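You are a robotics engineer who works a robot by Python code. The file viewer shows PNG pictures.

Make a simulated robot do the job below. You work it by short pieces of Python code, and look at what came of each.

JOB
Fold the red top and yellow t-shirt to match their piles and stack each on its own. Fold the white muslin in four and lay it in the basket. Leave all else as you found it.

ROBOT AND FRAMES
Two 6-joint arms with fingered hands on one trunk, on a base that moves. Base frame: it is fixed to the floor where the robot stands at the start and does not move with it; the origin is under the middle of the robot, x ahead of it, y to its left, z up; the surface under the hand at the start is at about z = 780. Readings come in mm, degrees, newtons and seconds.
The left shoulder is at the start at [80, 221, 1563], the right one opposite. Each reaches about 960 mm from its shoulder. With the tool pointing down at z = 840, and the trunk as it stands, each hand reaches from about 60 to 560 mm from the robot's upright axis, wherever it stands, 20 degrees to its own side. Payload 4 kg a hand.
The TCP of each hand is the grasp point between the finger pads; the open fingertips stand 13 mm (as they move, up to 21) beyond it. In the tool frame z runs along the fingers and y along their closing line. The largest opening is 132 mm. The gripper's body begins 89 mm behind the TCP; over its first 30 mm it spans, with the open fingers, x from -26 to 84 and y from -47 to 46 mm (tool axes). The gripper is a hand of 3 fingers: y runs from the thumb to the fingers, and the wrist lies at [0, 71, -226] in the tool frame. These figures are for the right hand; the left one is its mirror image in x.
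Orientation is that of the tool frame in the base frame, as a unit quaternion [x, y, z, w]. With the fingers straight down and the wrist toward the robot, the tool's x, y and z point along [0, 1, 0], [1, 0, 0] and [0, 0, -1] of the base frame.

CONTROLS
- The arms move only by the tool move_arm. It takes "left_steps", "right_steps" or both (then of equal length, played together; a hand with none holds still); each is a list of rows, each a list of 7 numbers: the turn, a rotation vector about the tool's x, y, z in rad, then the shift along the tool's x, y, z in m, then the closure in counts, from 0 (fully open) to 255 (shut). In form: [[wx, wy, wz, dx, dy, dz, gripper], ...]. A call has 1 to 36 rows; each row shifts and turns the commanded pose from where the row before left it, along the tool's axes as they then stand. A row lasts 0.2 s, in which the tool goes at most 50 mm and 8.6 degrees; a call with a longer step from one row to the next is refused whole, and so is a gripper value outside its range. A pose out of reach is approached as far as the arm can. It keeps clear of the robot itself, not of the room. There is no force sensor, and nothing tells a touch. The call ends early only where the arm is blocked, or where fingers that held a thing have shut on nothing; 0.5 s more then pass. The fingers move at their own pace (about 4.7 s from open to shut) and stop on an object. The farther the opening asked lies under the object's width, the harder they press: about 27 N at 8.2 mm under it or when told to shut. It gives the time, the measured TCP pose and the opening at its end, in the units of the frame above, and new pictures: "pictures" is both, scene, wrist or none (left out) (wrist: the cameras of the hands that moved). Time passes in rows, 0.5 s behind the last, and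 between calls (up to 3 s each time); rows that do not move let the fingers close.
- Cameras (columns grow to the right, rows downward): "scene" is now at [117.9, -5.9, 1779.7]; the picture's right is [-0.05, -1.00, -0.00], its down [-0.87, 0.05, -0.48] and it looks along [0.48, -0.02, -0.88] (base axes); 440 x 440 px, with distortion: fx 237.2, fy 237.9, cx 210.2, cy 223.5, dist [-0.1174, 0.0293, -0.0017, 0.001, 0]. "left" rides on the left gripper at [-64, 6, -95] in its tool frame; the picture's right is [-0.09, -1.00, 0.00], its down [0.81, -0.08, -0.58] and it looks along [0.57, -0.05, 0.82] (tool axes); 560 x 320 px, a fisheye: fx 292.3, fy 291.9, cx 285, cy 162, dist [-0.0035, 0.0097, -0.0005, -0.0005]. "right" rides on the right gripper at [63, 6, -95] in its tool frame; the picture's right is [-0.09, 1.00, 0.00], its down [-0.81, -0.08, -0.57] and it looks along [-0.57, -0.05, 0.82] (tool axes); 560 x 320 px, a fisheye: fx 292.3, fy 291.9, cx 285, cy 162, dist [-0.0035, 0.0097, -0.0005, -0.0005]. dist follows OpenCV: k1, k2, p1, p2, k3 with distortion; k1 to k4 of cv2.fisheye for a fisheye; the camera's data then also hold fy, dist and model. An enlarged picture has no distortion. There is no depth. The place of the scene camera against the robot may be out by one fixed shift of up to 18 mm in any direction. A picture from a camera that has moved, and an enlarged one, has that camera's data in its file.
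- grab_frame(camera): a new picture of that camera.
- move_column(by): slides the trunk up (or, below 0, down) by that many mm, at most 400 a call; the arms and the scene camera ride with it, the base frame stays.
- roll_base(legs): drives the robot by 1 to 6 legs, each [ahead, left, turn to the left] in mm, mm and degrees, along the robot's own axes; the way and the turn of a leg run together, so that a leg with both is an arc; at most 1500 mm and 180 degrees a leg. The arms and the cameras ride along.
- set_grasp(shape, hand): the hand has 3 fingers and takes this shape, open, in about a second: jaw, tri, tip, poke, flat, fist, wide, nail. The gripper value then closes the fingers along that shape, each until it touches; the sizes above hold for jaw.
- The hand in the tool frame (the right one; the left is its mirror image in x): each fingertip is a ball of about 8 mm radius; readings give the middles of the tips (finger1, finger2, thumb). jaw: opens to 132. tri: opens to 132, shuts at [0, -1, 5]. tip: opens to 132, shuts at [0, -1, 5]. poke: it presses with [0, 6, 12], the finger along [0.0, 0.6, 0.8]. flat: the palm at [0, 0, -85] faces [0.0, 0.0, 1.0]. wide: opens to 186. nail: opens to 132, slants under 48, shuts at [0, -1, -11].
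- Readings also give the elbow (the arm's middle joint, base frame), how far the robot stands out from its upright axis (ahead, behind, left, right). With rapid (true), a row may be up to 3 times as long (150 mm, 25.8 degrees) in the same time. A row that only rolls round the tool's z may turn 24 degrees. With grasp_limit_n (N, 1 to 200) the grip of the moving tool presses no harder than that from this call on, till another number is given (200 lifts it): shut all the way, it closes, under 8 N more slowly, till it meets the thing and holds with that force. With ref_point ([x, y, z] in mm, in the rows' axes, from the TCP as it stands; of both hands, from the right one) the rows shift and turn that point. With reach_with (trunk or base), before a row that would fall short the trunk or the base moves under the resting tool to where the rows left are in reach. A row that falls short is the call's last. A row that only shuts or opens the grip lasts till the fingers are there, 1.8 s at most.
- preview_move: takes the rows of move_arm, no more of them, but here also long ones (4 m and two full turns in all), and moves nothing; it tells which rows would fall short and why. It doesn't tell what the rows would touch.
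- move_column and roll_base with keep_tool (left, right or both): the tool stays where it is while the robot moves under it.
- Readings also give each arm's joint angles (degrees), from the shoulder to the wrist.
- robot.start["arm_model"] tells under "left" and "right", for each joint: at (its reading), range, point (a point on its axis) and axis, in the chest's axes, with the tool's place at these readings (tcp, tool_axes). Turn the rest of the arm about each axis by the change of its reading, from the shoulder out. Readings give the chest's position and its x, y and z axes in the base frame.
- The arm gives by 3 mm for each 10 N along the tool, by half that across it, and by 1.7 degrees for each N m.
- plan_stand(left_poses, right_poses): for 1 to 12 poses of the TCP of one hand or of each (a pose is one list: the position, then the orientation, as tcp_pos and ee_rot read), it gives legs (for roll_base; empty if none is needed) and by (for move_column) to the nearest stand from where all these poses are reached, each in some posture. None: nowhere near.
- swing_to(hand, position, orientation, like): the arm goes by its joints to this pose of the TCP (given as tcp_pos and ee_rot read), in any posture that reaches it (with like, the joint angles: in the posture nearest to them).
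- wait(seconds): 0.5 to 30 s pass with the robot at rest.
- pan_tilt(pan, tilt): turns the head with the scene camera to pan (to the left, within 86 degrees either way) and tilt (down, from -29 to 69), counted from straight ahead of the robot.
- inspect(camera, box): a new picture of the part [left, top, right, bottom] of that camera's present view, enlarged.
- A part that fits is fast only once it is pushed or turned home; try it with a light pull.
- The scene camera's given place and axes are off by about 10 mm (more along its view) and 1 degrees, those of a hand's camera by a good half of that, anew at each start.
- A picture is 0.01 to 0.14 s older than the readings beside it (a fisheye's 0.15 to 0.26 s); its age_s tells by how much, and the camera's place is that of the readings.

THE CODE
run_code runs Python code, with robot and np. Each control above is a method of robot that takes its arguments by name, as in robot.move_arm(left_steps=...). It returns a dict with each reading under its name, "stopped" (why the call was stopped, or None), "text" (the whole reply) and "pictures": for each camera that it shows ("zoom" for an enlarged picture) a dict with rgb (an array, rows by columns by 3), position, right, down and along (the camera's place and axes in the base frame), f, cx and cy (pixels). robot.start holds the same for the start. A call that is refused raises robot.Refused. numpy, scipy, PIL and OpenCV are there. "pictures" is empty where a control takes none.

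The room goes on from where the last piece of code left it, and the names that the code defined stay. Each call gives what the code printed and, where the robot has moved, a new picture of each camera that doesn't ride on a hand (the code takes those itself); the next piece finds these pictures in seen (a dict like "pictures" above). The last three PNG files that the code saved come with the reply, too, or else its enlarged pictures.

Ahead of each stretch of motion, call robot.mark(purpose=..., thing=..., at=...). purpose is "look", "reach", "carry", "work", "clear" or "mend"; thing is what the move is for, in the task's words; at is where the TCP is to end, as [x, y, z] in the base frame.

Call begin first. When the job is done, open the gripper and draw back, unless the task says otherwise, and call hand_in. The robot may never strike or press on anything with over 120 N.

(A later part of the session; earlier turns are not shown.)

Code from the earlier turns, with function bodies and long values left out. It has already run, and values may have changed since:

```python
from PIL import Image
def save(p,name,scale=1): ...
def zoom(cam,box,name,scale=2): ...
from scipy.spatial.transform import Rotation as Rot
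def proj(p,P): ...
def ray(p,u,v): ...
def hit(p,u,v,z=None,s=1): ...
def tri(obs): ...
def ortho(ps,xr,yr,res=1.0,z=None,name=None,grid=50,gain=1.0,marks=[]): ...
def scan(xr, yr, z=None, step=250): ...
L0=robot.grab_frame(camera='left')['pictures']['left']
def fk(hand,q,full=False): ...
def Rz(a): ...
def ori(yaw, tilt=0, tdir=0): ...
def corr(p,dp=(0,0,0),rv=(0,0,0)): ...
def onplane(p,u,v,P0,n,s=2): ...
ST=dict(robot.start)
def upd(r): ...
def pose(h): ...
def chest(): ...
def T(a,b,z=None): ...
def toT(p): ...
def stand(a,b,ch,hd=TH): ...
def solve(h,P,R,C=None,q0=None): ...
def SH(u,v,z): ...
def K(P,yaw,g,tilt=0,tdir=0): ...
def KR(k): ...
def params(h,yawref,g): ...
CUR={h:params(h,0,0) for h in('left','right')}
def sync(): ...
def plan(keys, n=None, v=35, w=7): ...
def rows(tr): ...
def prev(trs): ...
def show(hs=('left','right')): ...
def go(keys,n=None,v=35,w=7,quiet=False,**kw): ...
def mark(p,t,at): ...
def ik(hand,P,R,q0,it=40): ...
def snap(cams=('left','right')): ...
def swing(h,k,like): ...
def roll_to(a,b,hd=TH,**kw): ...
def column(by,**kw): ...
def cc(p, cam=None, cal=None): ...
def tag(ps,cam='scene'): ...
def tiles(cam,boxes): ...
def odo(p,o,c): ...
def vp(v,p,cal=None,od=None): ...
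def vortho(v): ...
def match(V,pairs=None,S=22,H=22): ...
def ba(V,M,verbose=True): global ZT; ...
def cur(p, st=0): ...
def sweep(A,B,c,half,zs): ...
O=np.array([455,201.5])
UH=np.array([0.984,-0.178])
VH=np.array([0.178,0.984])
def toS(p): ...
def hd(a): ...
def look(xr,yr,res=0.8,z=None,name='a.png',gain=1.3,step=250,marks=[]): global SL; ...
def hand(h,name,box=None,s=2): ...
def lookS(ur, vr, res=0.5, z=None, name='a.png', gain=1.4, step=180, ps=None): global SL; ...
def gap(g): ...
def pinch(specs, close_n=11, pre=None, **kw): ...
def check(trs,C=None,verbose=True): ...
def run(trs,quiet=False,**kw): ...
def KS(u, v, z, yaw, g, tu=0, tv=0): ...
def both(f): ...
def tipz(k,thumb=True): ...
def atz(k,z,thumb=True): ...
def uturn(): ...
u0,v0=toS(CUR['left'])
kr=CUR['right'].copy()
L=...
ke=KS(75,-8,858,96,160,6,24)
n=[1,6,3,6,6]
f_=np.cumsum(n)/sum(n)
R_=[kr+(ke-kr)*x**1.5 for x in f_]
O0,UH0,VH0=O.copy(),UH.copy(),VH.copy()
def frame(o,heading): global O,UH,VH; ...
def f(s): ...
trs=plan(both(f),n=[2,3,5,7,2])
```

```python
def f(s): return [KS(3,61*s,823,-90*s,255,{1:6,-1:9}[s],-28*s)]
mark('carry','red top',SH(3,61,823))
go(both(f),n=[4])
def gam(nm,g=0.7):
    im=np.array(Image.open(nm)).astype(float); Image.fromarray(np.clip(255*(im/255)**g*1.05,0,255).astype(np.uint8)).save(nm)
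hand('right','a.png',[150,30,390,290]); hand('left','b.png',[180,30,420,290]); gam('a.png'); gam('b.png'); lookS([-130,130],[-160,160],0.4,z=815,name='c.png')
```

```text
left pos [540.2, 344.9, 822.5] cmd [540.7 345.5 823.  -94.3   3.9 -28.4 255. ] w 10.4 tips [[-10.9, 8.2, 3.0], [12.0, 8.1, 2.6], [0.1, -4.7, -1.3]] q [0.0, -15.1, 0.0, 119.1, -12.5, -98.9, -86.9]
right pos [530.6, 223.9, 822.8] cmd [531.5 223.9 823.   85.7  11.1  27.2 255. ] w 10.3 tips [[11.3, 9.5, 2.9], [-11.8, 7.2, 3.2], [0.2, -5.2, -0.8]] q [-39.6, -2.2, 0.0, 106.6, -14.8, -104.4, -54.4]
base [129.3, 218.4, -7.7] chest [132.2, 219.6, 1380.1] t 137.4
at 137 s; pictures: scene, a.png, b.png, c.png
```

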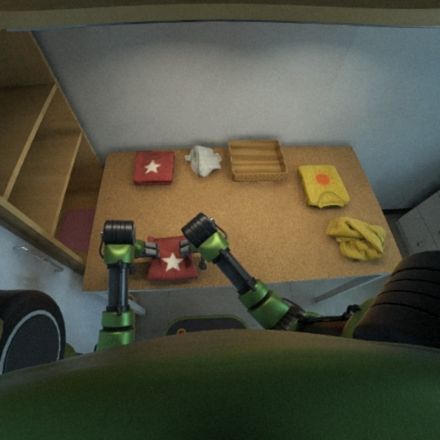

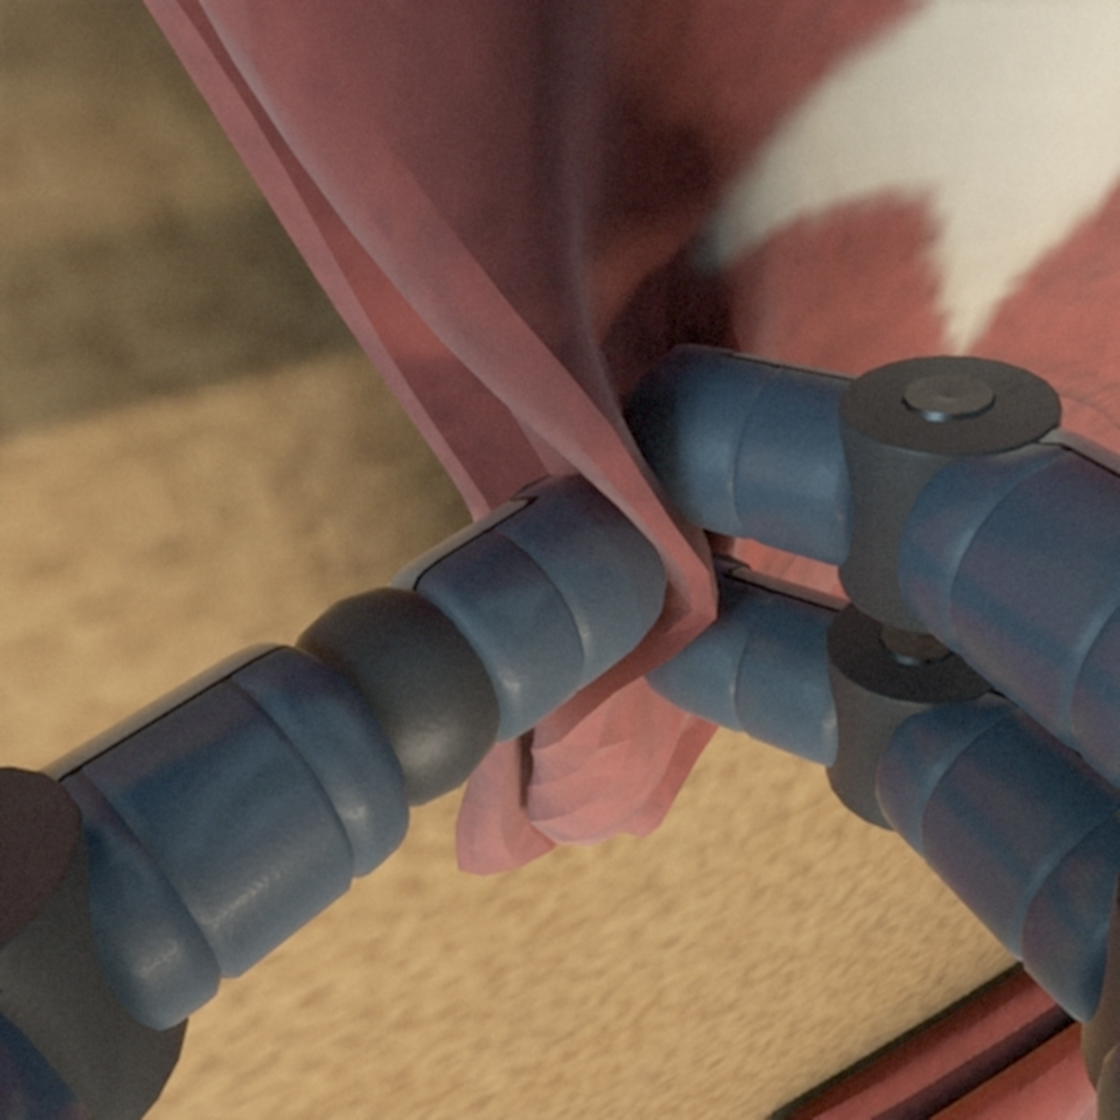

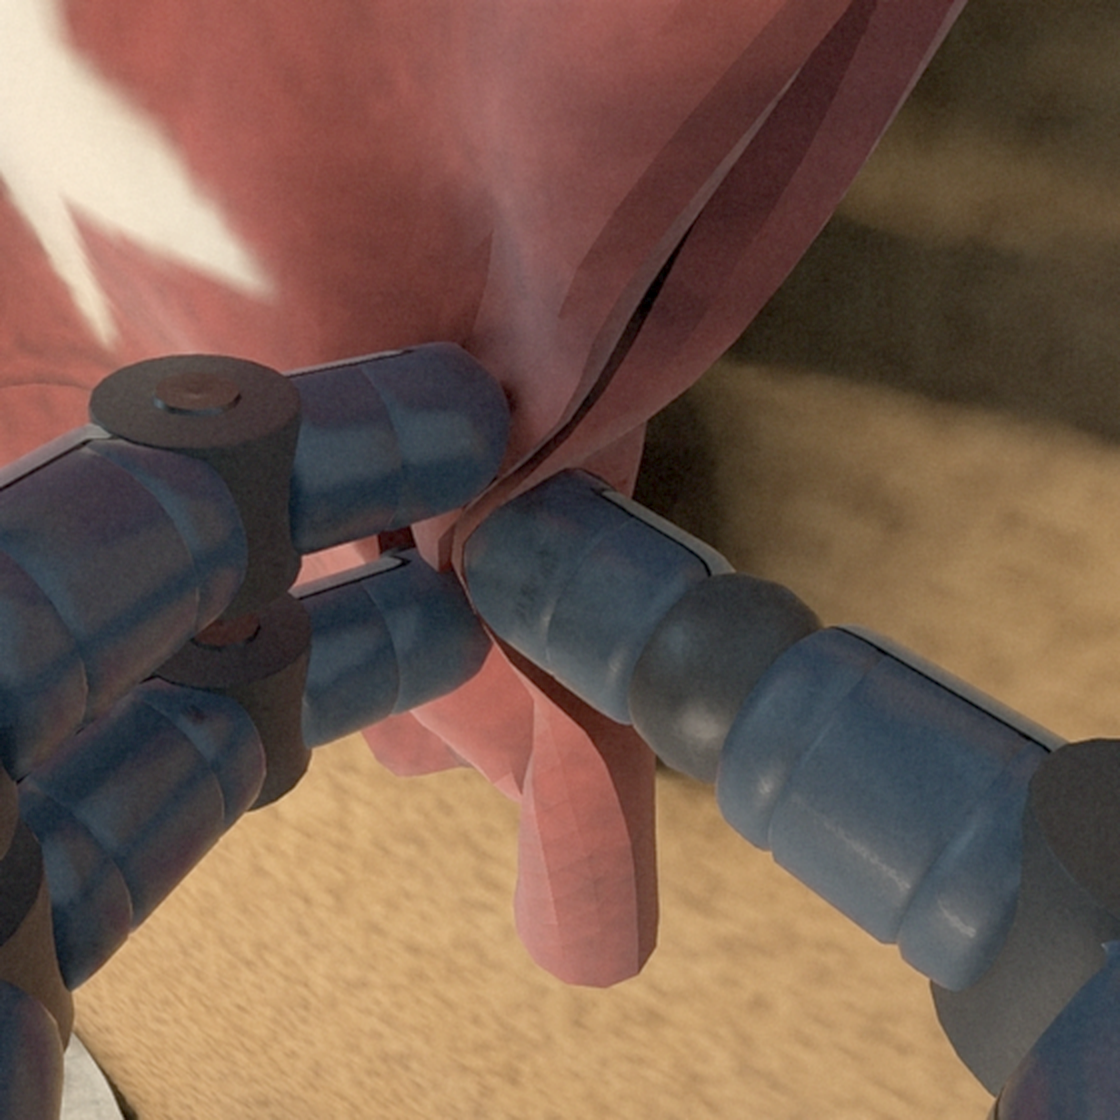

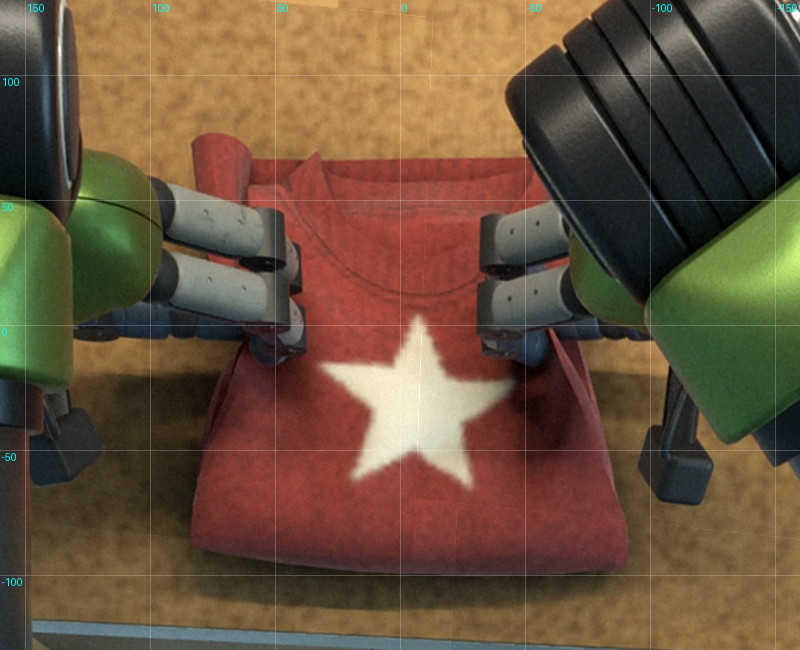

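```python
pr=hand('right','a.png'); gam('a.png')
c=np.r_[O0+142*UH0+22*VH0,790]; print(c,proj(pr,c)[0]*2, proj(pr,c+[0,0,30])[0]*2)
ps=cc(dict(robot.inspect(camera='scene',box=[150,225,215,290])['pictures']['zoom'],cam='scene')); save(ps,'b.png',2); gam('b.png')
pl=hand('left','c.png'); gam('c.png'); print(proj(pl,c)[0]*2, proj(pl,c+[0,0,30])[0]*2)
```

```text
[598.644 197.872 790.   ] [465.74989061 448.28618956] [510.06917332 529.12492105]
[290.0522903  276.65625879] [235.26606589 316.78057653]
at 137 s; pictures: a.png, b.png, c.png
```

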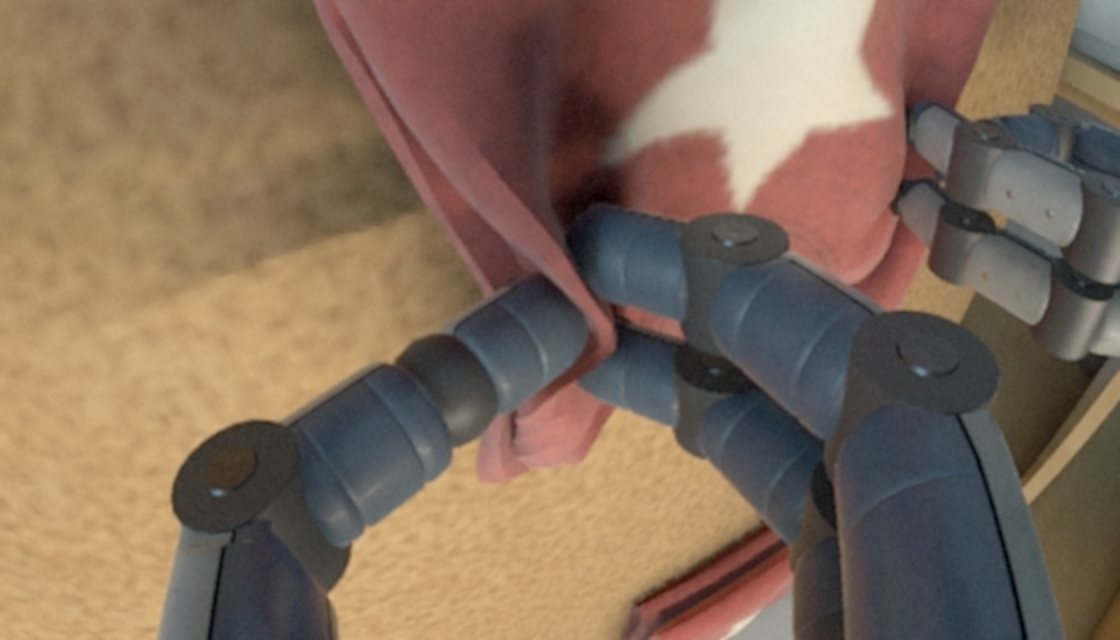

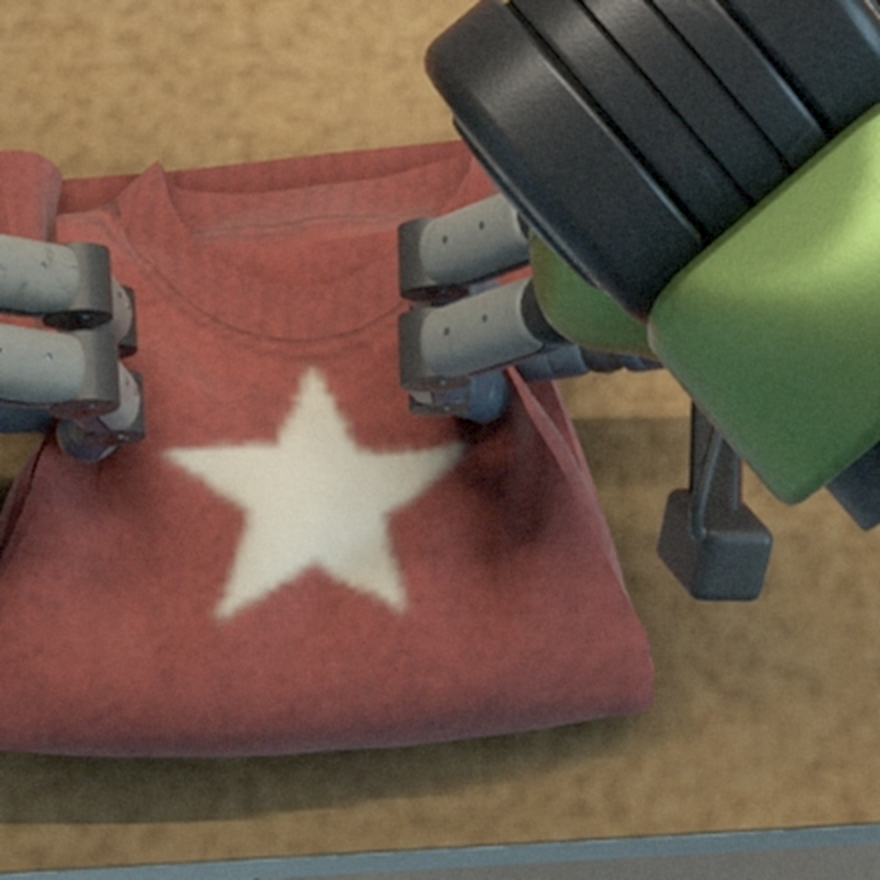

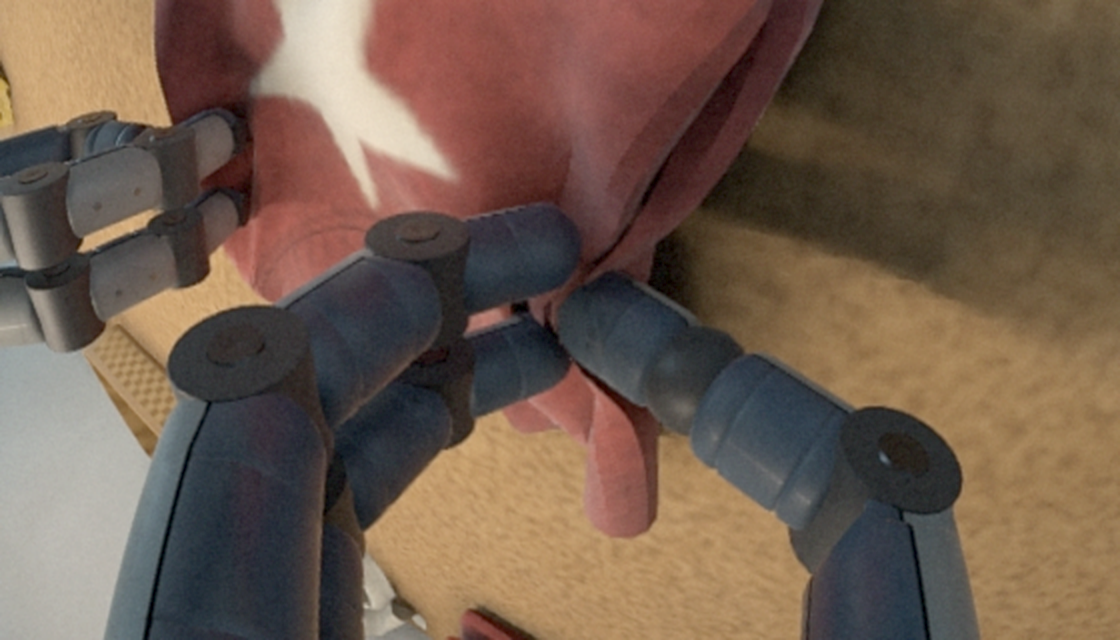

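```python
OB,HB=O.copy(),-4.3
frame([953.5+13,315.5-2],-9)
for a,b,ch in[(200,330,1380),(200,300,1380),(230,330,1380),(180,330,1300),(200,330,1300),(200,233,1300),(220,233,1380)]:
    C=stand(a,b,ch); print(a,b,ch)
    for s,h in((1,'left'),(-1,'right')):
        o=[]
        for u,z,tu in((-25,905,18),(0,848,6)):
            k=KS(u,61*s,z,-90*s,255,tu,-27*s); q,e=solve(h,k[:3],KR(k),C,ST[h+'_joint angles']); o.append((q[[0,1,3,4,5,6]].tolist(),e))
        print('  ',h,o)
frame(OB,HB)
print(toT([953.5,315.5]))
# how far the trunk stands out in front, from the hand pictures of the column
```

```text
200 330 1380
   left [([-2.0, 27.0, 80.0, -13.0, -90.0, -86.0], np.float64(0.3)), ([-1.0, 41.0, 48.0, -13.0, -84.0, -87.0], np.float64(0.2))]
   right [([-23.0, 34.0, 68.0, -19.0, -93.0, -62.0], np.float64(0.1)), ([-20.0, 53.0, 24.0, -14.0, -78.0, -63.0], np.float64(0.1))]
200 300 1380
   left [([2.0, 27.0, 80.0, -13.0, -90.0, -89.0], np.float64(0.3)), ([1.0, 41.0, 48.0, -13.0, -83.0, -90.0], np.float64(0.2))]
   right [([-26.0, 36.0, 64.0, -19.0, -92.0, -59.0], np.float64(0.2)), ([-23.0, 58.0, 15.0, -14.0, -74.0, -60.0], np.float64(5.7))]
230 330 1380
   left [([-2.0, 22.0, 87.0, -13.0, -93.0, -86.0], np.float64(0.0)), ([-2.0, 34.0, 60.0, -13.0, -89.0, -88.0], np.float64(0.3))]
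   right [([-24.0, 29.0, 76.0, -19.0, -96.0, -62.0], np.float64(0.0)), ([-21.0, 43.0, 45.0, -14.0, -88.0, -65.0], np.float64(0.0))]
180 330 1300
   left [([-2.0, 34.0, 82.0, -14.0, -100.0, -88.0], np.float64(0.0)), ([-1.0, 45.0, 54.0, -13.0, -94.0, -90.0], np.float64(0.1))]
   right [([-22.0, 40.0, 71.0, -19.0, -101.0, -65.0], np.float64(0.3)), ([-20.0, 54.0, 36.0, -14.0, -90.0, -67.0], np.float64(0.0))]
200 330 1300
   left [([-2.0, 31.0, 88.0, -14.0, -102.0, -89.0], np.float64(0.0)), ([-1.0, 41.0, 62.0, -13.0, -97.0, -90.0], np.float64(0.0))]
   right [([-23.0, 37.0, 77.0, -19.0, -104.0, -65.0], np.float64(0.1)), ([-20.0, 49.0, 47.0, -14.0, -96.0, -68.0], np.float64(0.0))]
200 233 1300
   left [([9.0, 32.0, 86.0, -11.0, -99.0, -97.0], np.float64(0.0)), ([8.0, 42.0, 60.0, -12.0, -94.0, -99.0], np.float64(0.0))]
   right [([-31.0, 45.0, 63.0, -20.0, -100.0, -56.0], np.float64(0.0)), ([-28.0, 65.0, 15.0, -14.0, -82.0, -56.0], np.float64(3.0))]
220 233 1380
   left [([9.0, 25.0, 83.0, -10.0, -90.0, -96.0], np.float64(0.1)), ([8.0, 37.0, 54.0, -12.0, -85.0, -97.0], np.float64(0.0))]
   right [([-32.0, 39.0, 59.0, -20.0, -92.0, -52.0], np.float64(0.0)), ([-29.0, 57.0, 17.0, -14.0, -76.0, -54.0], np.float64(14.4))]
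[904.9 435.7]
at 137 s; pictures: none, as the robot has not moved
```

```python
c0=cc(L0)
for z in(200,280,350): print(z,'column foot',hit(c0,965,117,z=z,s=2),hit(c0,1000,5,z=z,s=2),'base rim',hit(c0,930,165,z=z,s=2),hit(c0,975,172,z=z,s=2))
# front edge of the column, taken as vertical above its foot
for z0 in(200,280,350):
    F=hit(c0,965,117,z=z0,s=2); print([np.round(proj(c0,[F[0],F[1],z])[0]*2) for z in(400,500,600,700)])
save(L0,'a.png',2); gam('a.png',0.55); print(robot.plan_stand(left_poses=[[*map(float,KS(430,40,850,-90,255,6,-27)[:3]),*Rot.from_matrix(KR(KS(430,40,850,-90,255,6,-27))).as_quat().tolist()]])['text'])
```

```text
200 column foot [-129.8  123.1  200. ] [-138.9 -123.6  200. ] base rim [-80.8 242.3 200. ] [-207.   231.1  200. ]
280 column foot [-64.4 113.2 280. ] [ -72.8 -113.7  280. ] base rim [-19.3 222.9 280. ] [-135.4  212.6  280. ]
350 column foot [ -7.2 104.6 350. ] [ -14.9 -105.1  350. ] base rim [ 34.4 206.  350. ] [-72.8 196.4 350. ]
[array([1025.,  152.]), array([1060.,  175.]), array([1099.,  202.]), array([1143.,  233.])]
[array([1002.,  138.]), array([1038.,  160.]), array([1078.,  187.]), array([1123.,  219.])]
[array([981., 126.]), array([1017.,  147.]), array([1058.,  173.]), array([1104.,  205.])]
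legs: [[225.0, 0.0, 0.0]]
by: 0.0
at 137 s; pictures: scene, a.png
```

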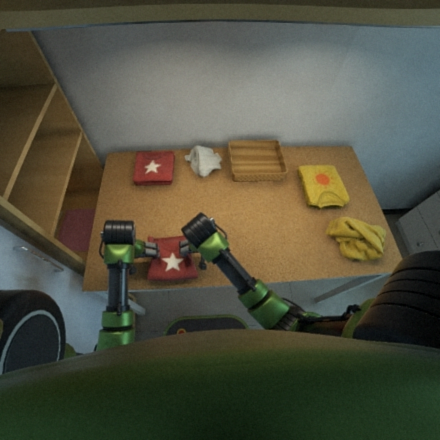

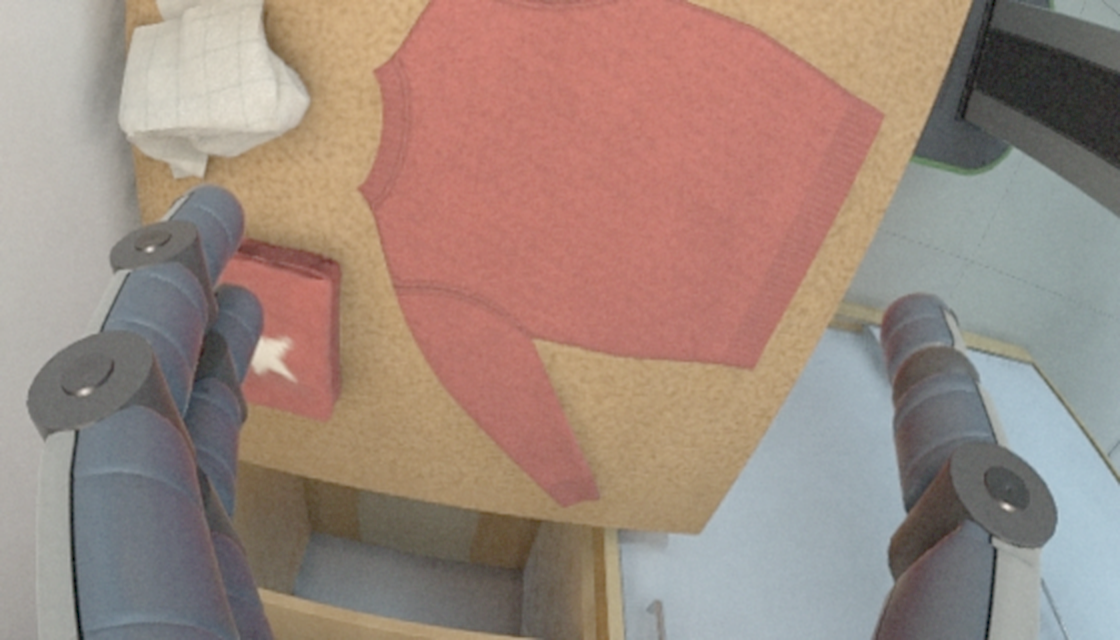

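```python
def f(s): return [KS(18,62*s,860,-90*s,255,12,-30*s),KS(70,62*s,900,-90*s,255,17,-30*s)]
mark('carry','red top',SH(70,62,900))
go(both(f),v=18)
pr=hand('right','a.png'); gam('a.png'); pl=hand('left','b.png'); gam('b.png'); lookS([-70,200],[-160,160],0.4,z=880,name='c.png')
```

```text
left pos [607.0, 341.3, 899.1] cmd [607.5 341.5 900.  -94.3  14.7 -31.2 255. ] w 8.9 tips [[-10.9, 8.2, 3.0], [11.9, 6.7, 3.3], [0.1, -4.9, 0.9]] q [1.9, -8.9, 0.0, 125.1, -10.8, -100.9, -85.8]
right pos [597.6, 217.5, 900.2] cmd [598.3 217.9 900.   85.7  19.2  28.6 255. ] w 10.3 tips [[11.3, 9.5, 2.9], [-11.8, 7.2, 3.2], [0.2, -5.2, -0.8]] q [-35.8, 3.9, 0.0, 111.6, -18.0, -106.7, -58.2]
base [129.3, 218.4, -7.7] chest [132.7, 219.7, 1380.1] t 139.3
at 140 s; pictures: scene, a.png, b.png, c.png
```

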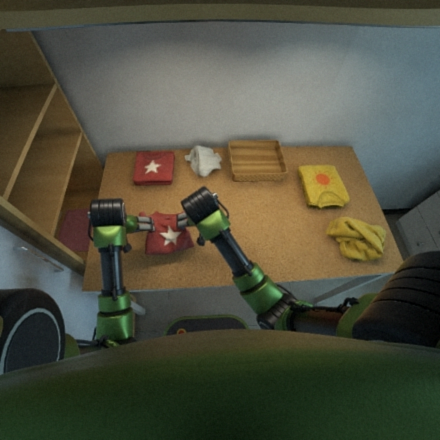

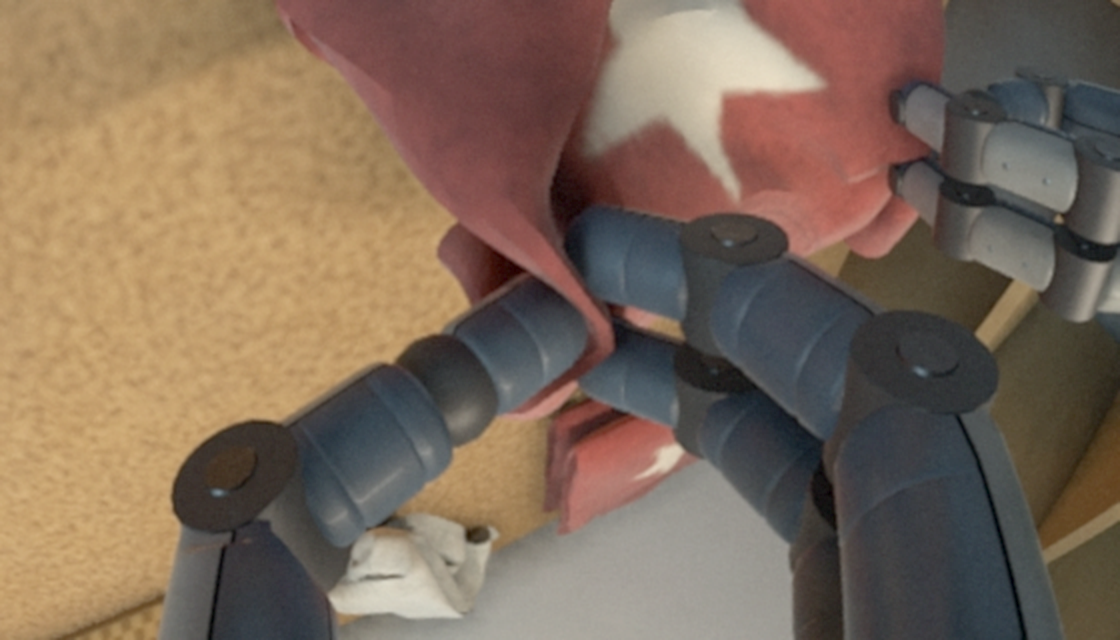

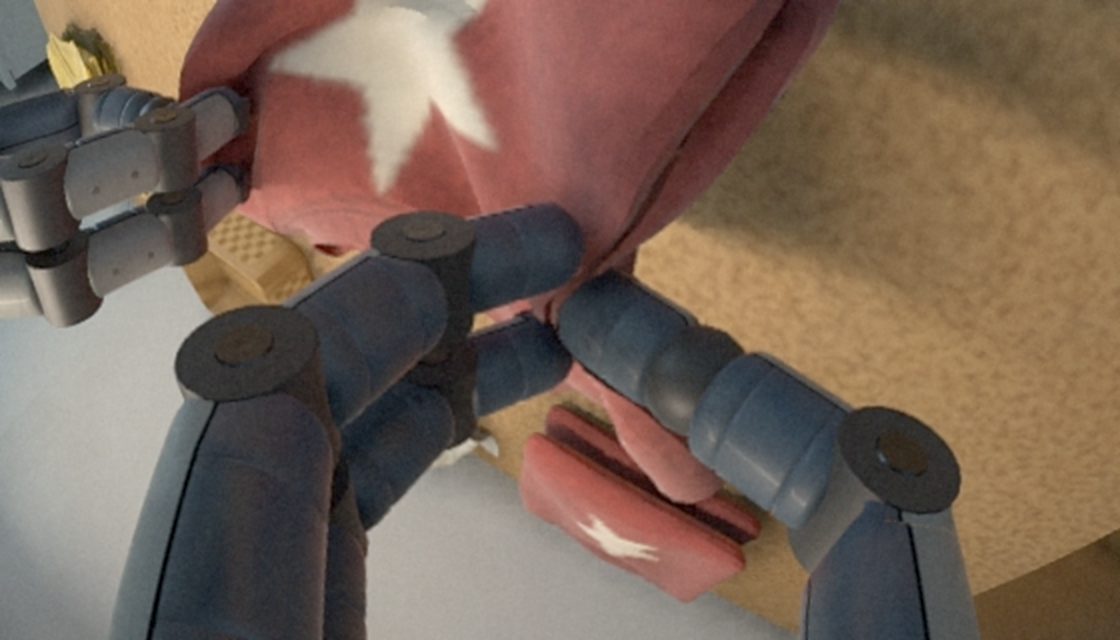

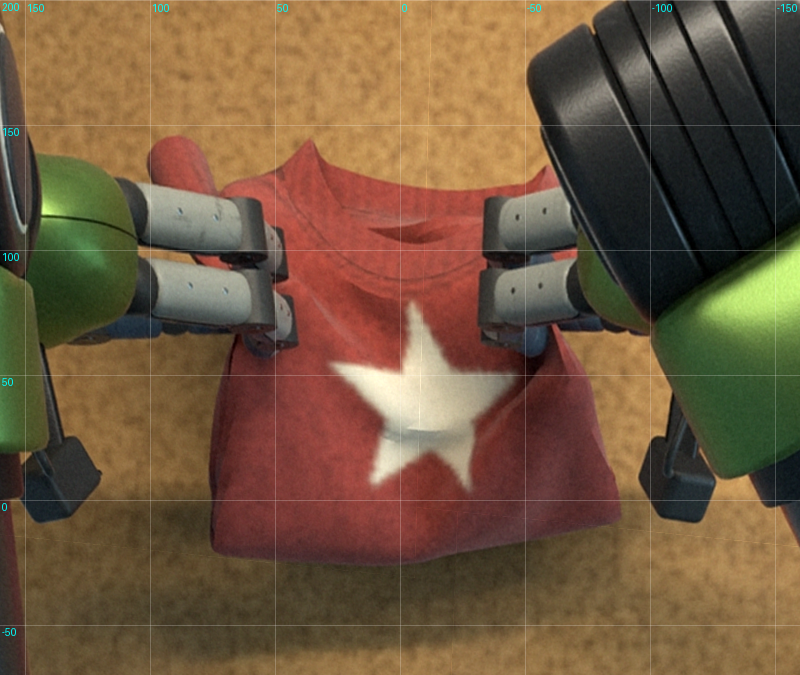

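```python
pr=hand('right','a.png'); gam('a.png')
d=ray(pr,445/2,243/2)
for z in(785,800,815,830,845): 
    X=hit(pr,445,243,z=z,s=2); print(z,toS(X),'to left pinch',round(np.linalg.norm(X-pose('left')[0])),'to fold corner',round(np.linalg.norm(X-SH(-10,-88,860))))
hand('right','b.png',[170,60,310,200]); gam('b.png'); hand('left','c.png',[110,80,250,180]); gam('c.png')
```

```text
785 [151.  -52.8] to left pinch 181 to fold corner 181
800 [136.8 -56.3] to left pinch 168 to fold corner 162
815 [122.6 -59.9] to left pinch 157 to fold corner 143
830 [108.5 -63.5] to left pinch 148 to fold corner 125
845 [ 94.3 -67.1] to left pinch 142 to fold corner 107
at 140 s; pictures: a.png, b.png, c.png
```

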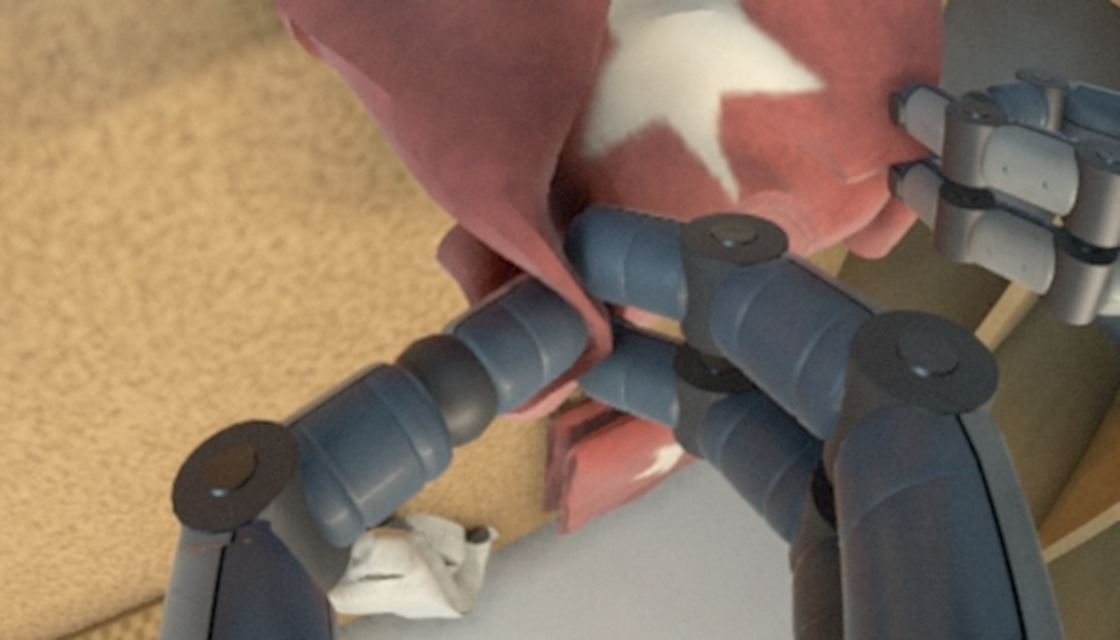

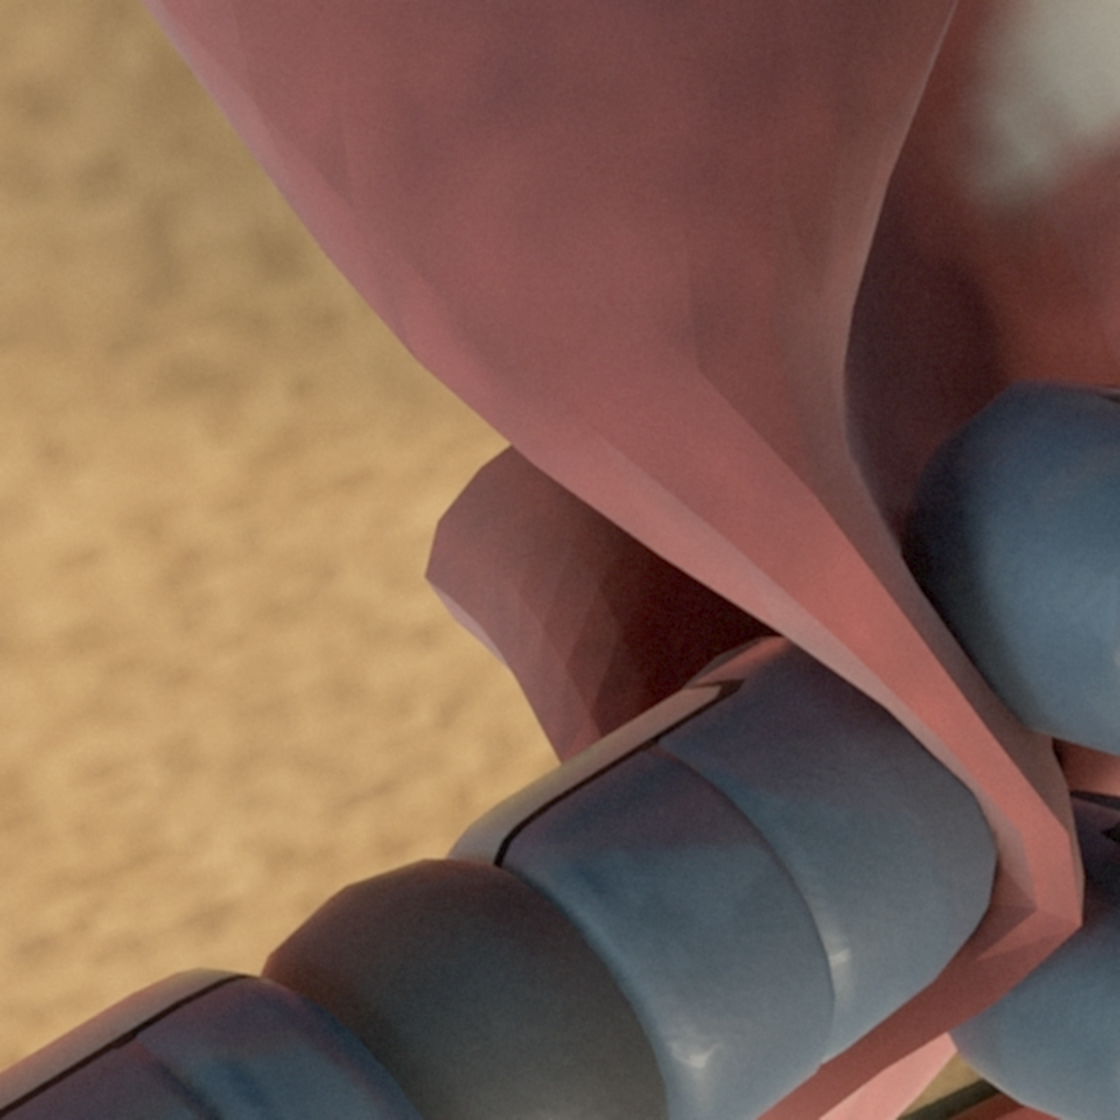

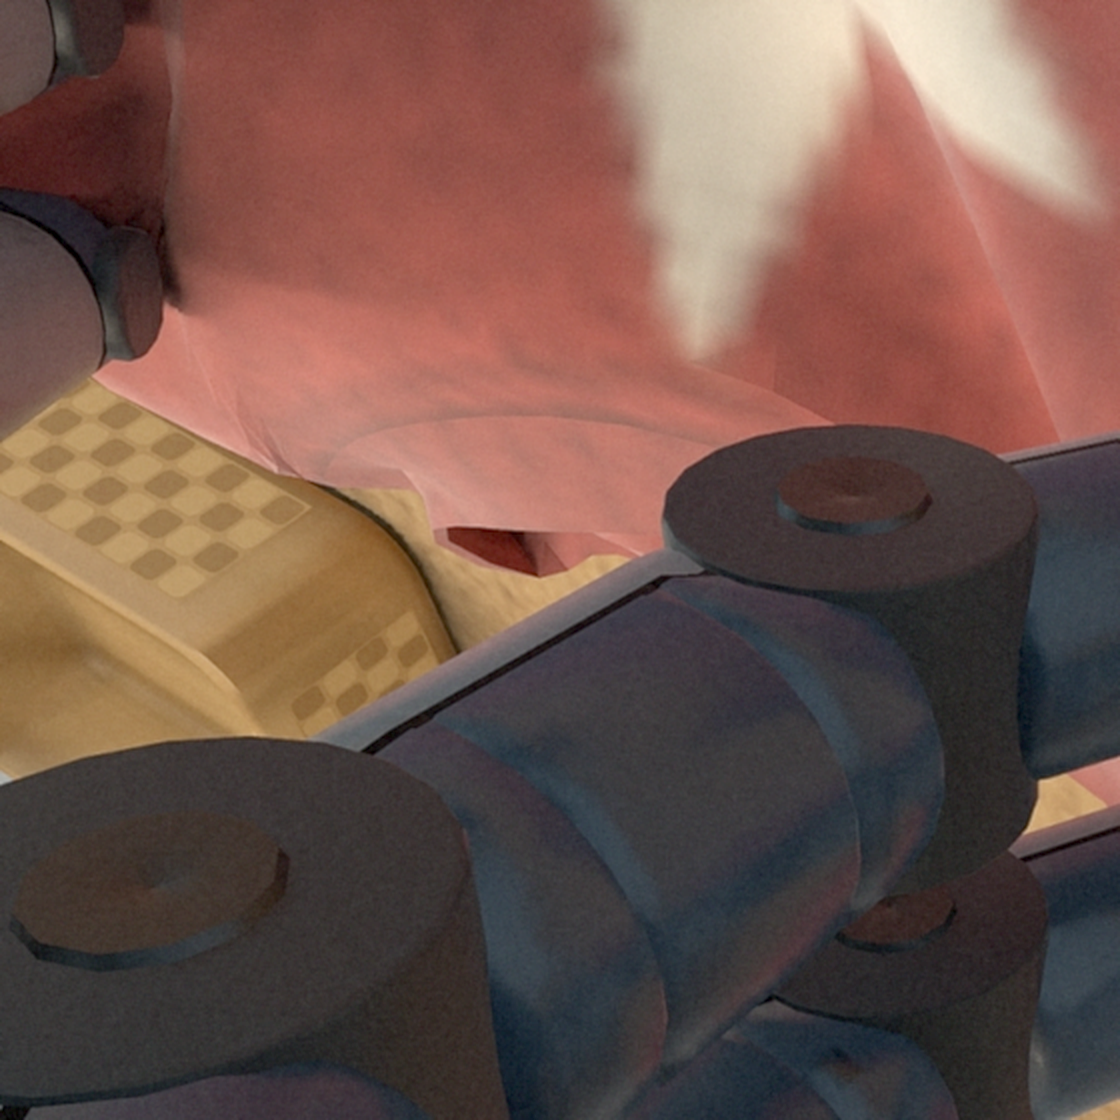

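```python
mark('carry','red top',T(696,451,900))
roll_to(235,330)
show()
frame([953.5,315.5],-9)
lookS([-130,130],[-140,140],0.35,z=822,name='a.png'); pr=hand('right','b.png'); gam('b.png'); pl=hand('left','c.png'); gam('c.png')
print('star height',sweep(SL,[pl],(945,322),30,np.arange(800,850,1.)))
```

```text
roll None [276.7, 301.6, -7.9] [235.6 334.7]
left pos [752.2, 420.6, 899.5] cmd [752.2 420.6 899.5 -94.2  14.9 -31.3 255. ] w 8.6 tips [[-10.9, 8.2, 3.0], [11.9, 6.7, 3.3], [0.1, -4.9, 0.9]] q [1.8, -9.1, 0.0, 125.2, -11.0, -100.6, -85.7]
right pos [742.4, 297.0, 900.4] cmd [742.4 297.  900.4  85.6  19.7  28.6 255. ] w 10.3 tips [[11.3, 9.5, 2.9], [-11.8, 7.2, 3.2], [0.2, -5.2, -0.8]] q [-35.9, 3.8, 0.0, 111.6, -18.0, -106.7, -58.1]
base [276.7, 301.6, -7.9] chest [277.6, 300.3, 1380.2] t 142.4
star height (np.float64(826.0), 0.04)
at 143 s; pictures: scene, a.png, b.png, c.png
```

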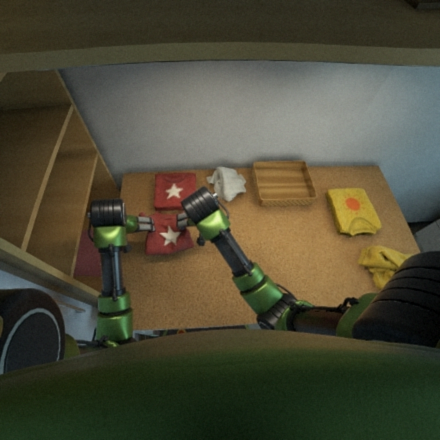

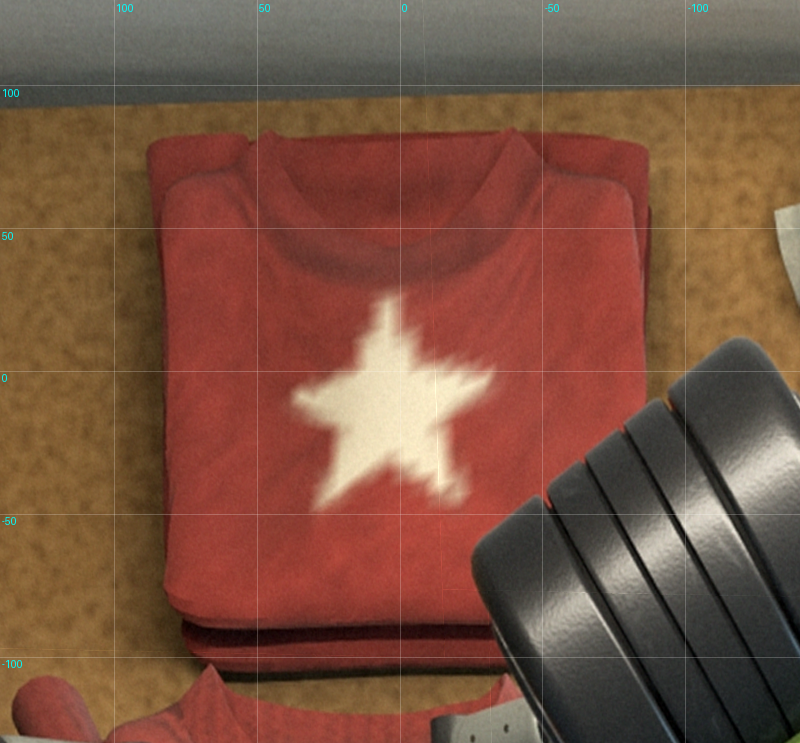

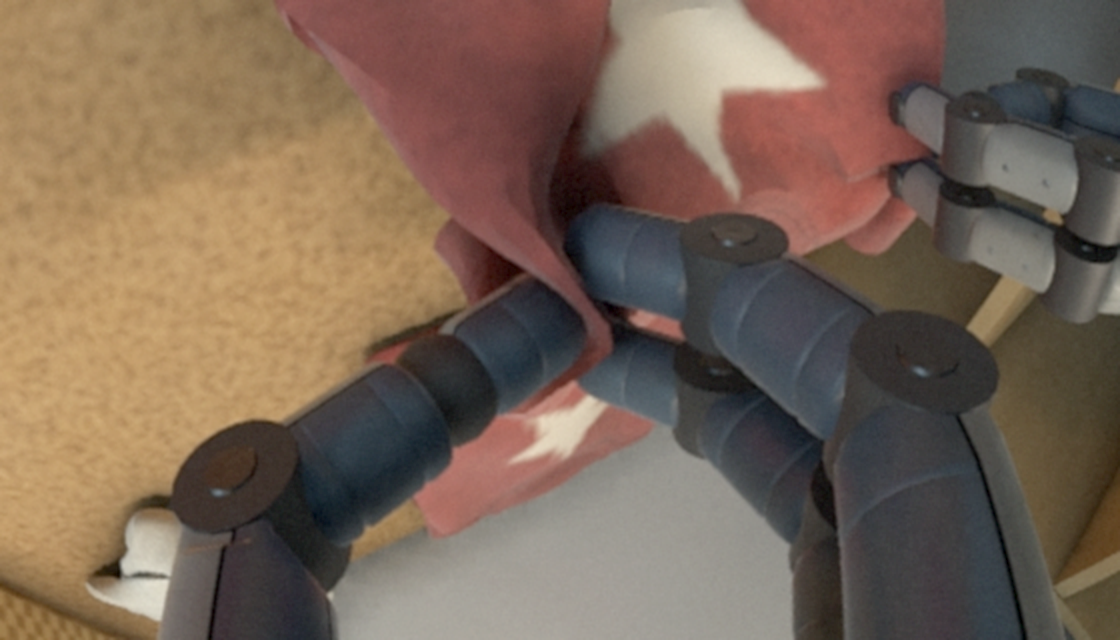

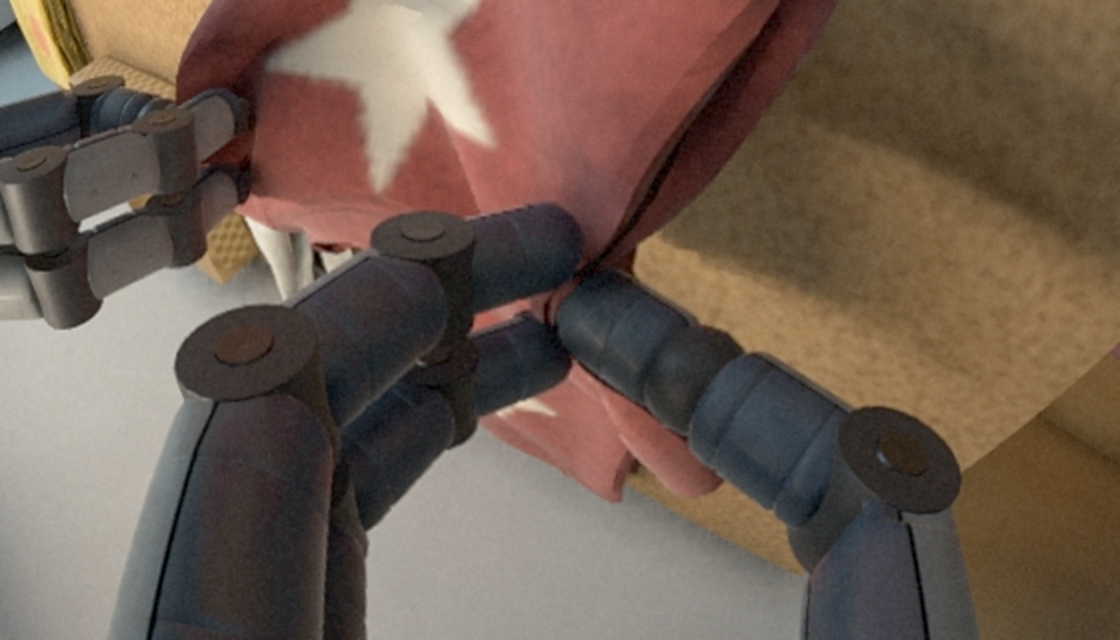

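```python
s0=SL[0]
def sc(u,v,z): return (s0,*proj(s0,SH(u,v,z))[0])
for nm,obs in {'far right':[sc(80,-86,822),(pr,432/2,535/2)],'shoulder right':[sc(64,-80,822),(pr,436/2,536/2)],'shoulder left':[sc(64,81,822),(pl,619/2,500/2)],'star right':[sc(1,-33,822),(pr,510/2,462/2)],'star left':[sc(-8,38,822),(pl,557/2,415/2)]}.items():
    X,e=tri(obs); print(nm,toS(X),X[2],e)
def f(s): return [KS(-175,-10+62*s,945,-90*s,255,22,-30*s),KS(-60,-8+62*s,955,-90*s,255,22,-30*s),KS(28,-10+62*s,940,-90*s,255,16,-30*s)]
trs=plan(both(f),v=24)
if check(trs):
    mark('carry','red top',SH(28,52,940)); run(trs)
    lookS([-130,150],[-140,140],0.35,z=822,name='a.png'); pr=hand('right','b.png'); gam('b.png'); pl=hand('left','c.png'); gam('c.png')
```

```text
far right [ 90.4 -86.1] 809.4 [0.4, 0.4]
shoulder right [ 64.  -82.4] 821.6 [2.3, 2.3]
shoulder left [73.4 88.2] 813.0 [5.1, 5.1]
star right [ -4.7 -33.5] 829.3 [0.4, 0.4]
star left [-6.2 38.8] 819.9 [0.6, 0.6]
left 12 rows; min [  -2.   -8.   80.  -11. -103.  -87.] max [  2.  31. 126. -10. -96. -85.] maxstep 7.0 bad []
right 12 rows; min [ -35.    4.   70.  -21. -110.  -66.] max [-20.  36. 115. -15. -97. -57.] maxstep 8.0 bad []
left pos [989.5, 362.2, 939.2] cmd [989.3 362.5 940.  -99.   11.1 -32.1 255. ] w 8.6 tips [[-10.9, 8.2, 3.0], [11.9, 6.7, 3.3], [0.1, -4.9, 0.9]] q [-1.1, 29.7, 0.0, 81.9, -10.5, -96.8, -87.0]
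right pos [969.9, 240.1, 939.3] cmd [969.9 240.  940.   81.   20.5  27.1 255. ] w 10.3 tips [[11.3, 9.5, 2.9], [-11.8, 7.2, 3.2], [0.2, -5.2, -0.8]] q [-20.7, 35.1, 0.0, 72.6, -15.0, -97.7, -65.8]
base [276.7, 301.5, -7.9] chest [281.0, 300.3, 1380.1] t 145.9
at 148 s; pictures: scene, a.png, b.png, c.png
```

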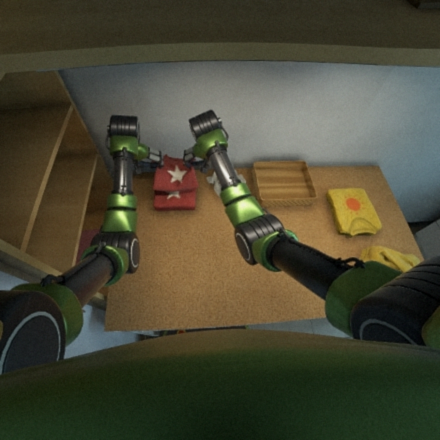

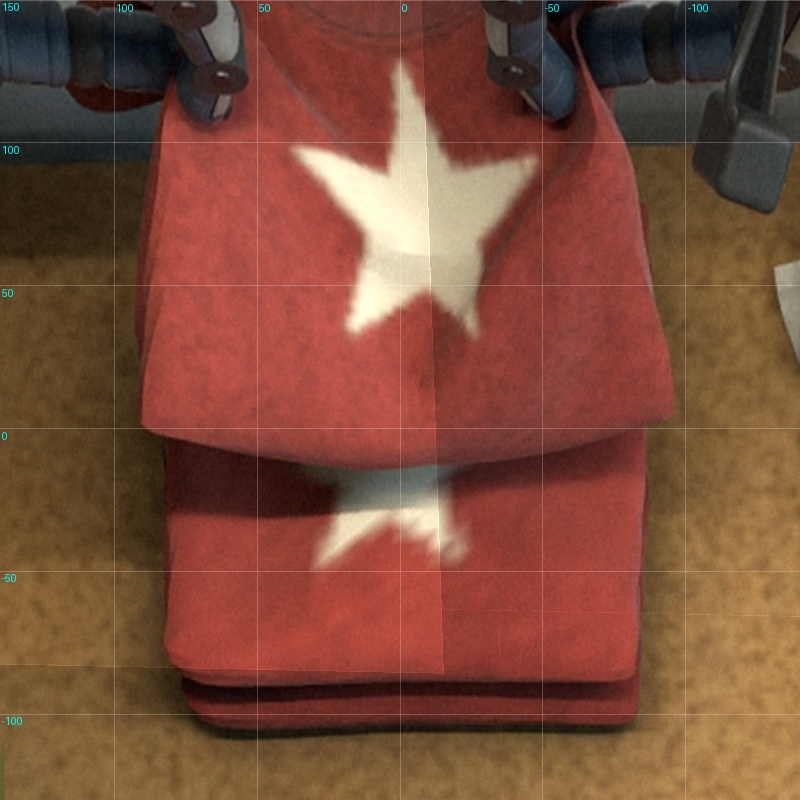

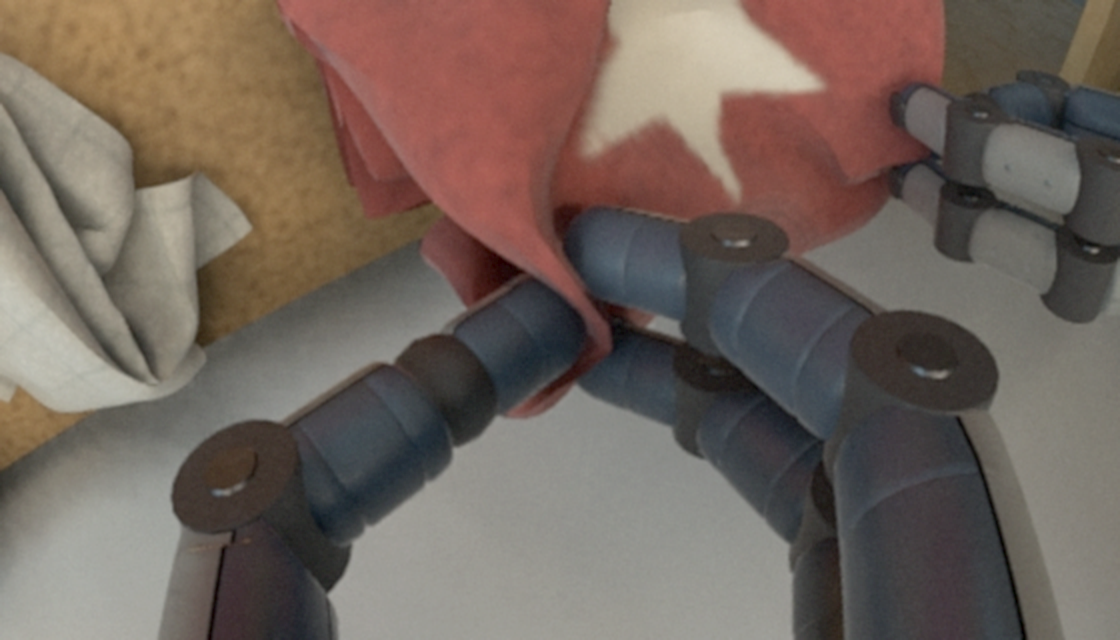

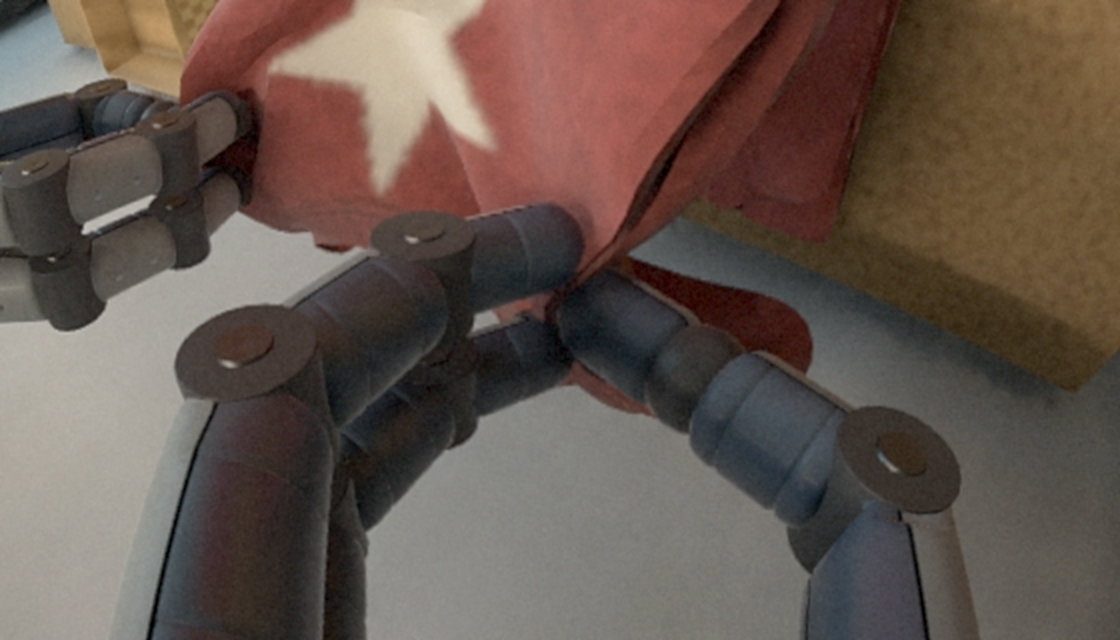

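```python
lookS([-30,260],[-170,170],0.35,z=822,name='a.png'); gam('a.png',0.8); hand('left','b.png',[270,100,430,240]); gam('b.png',0.6); hand('right','c.png',[190,80,330,230]); gam('c.png')
```

```text
at 148 s; pictures: a.png, b.png, c.png
```

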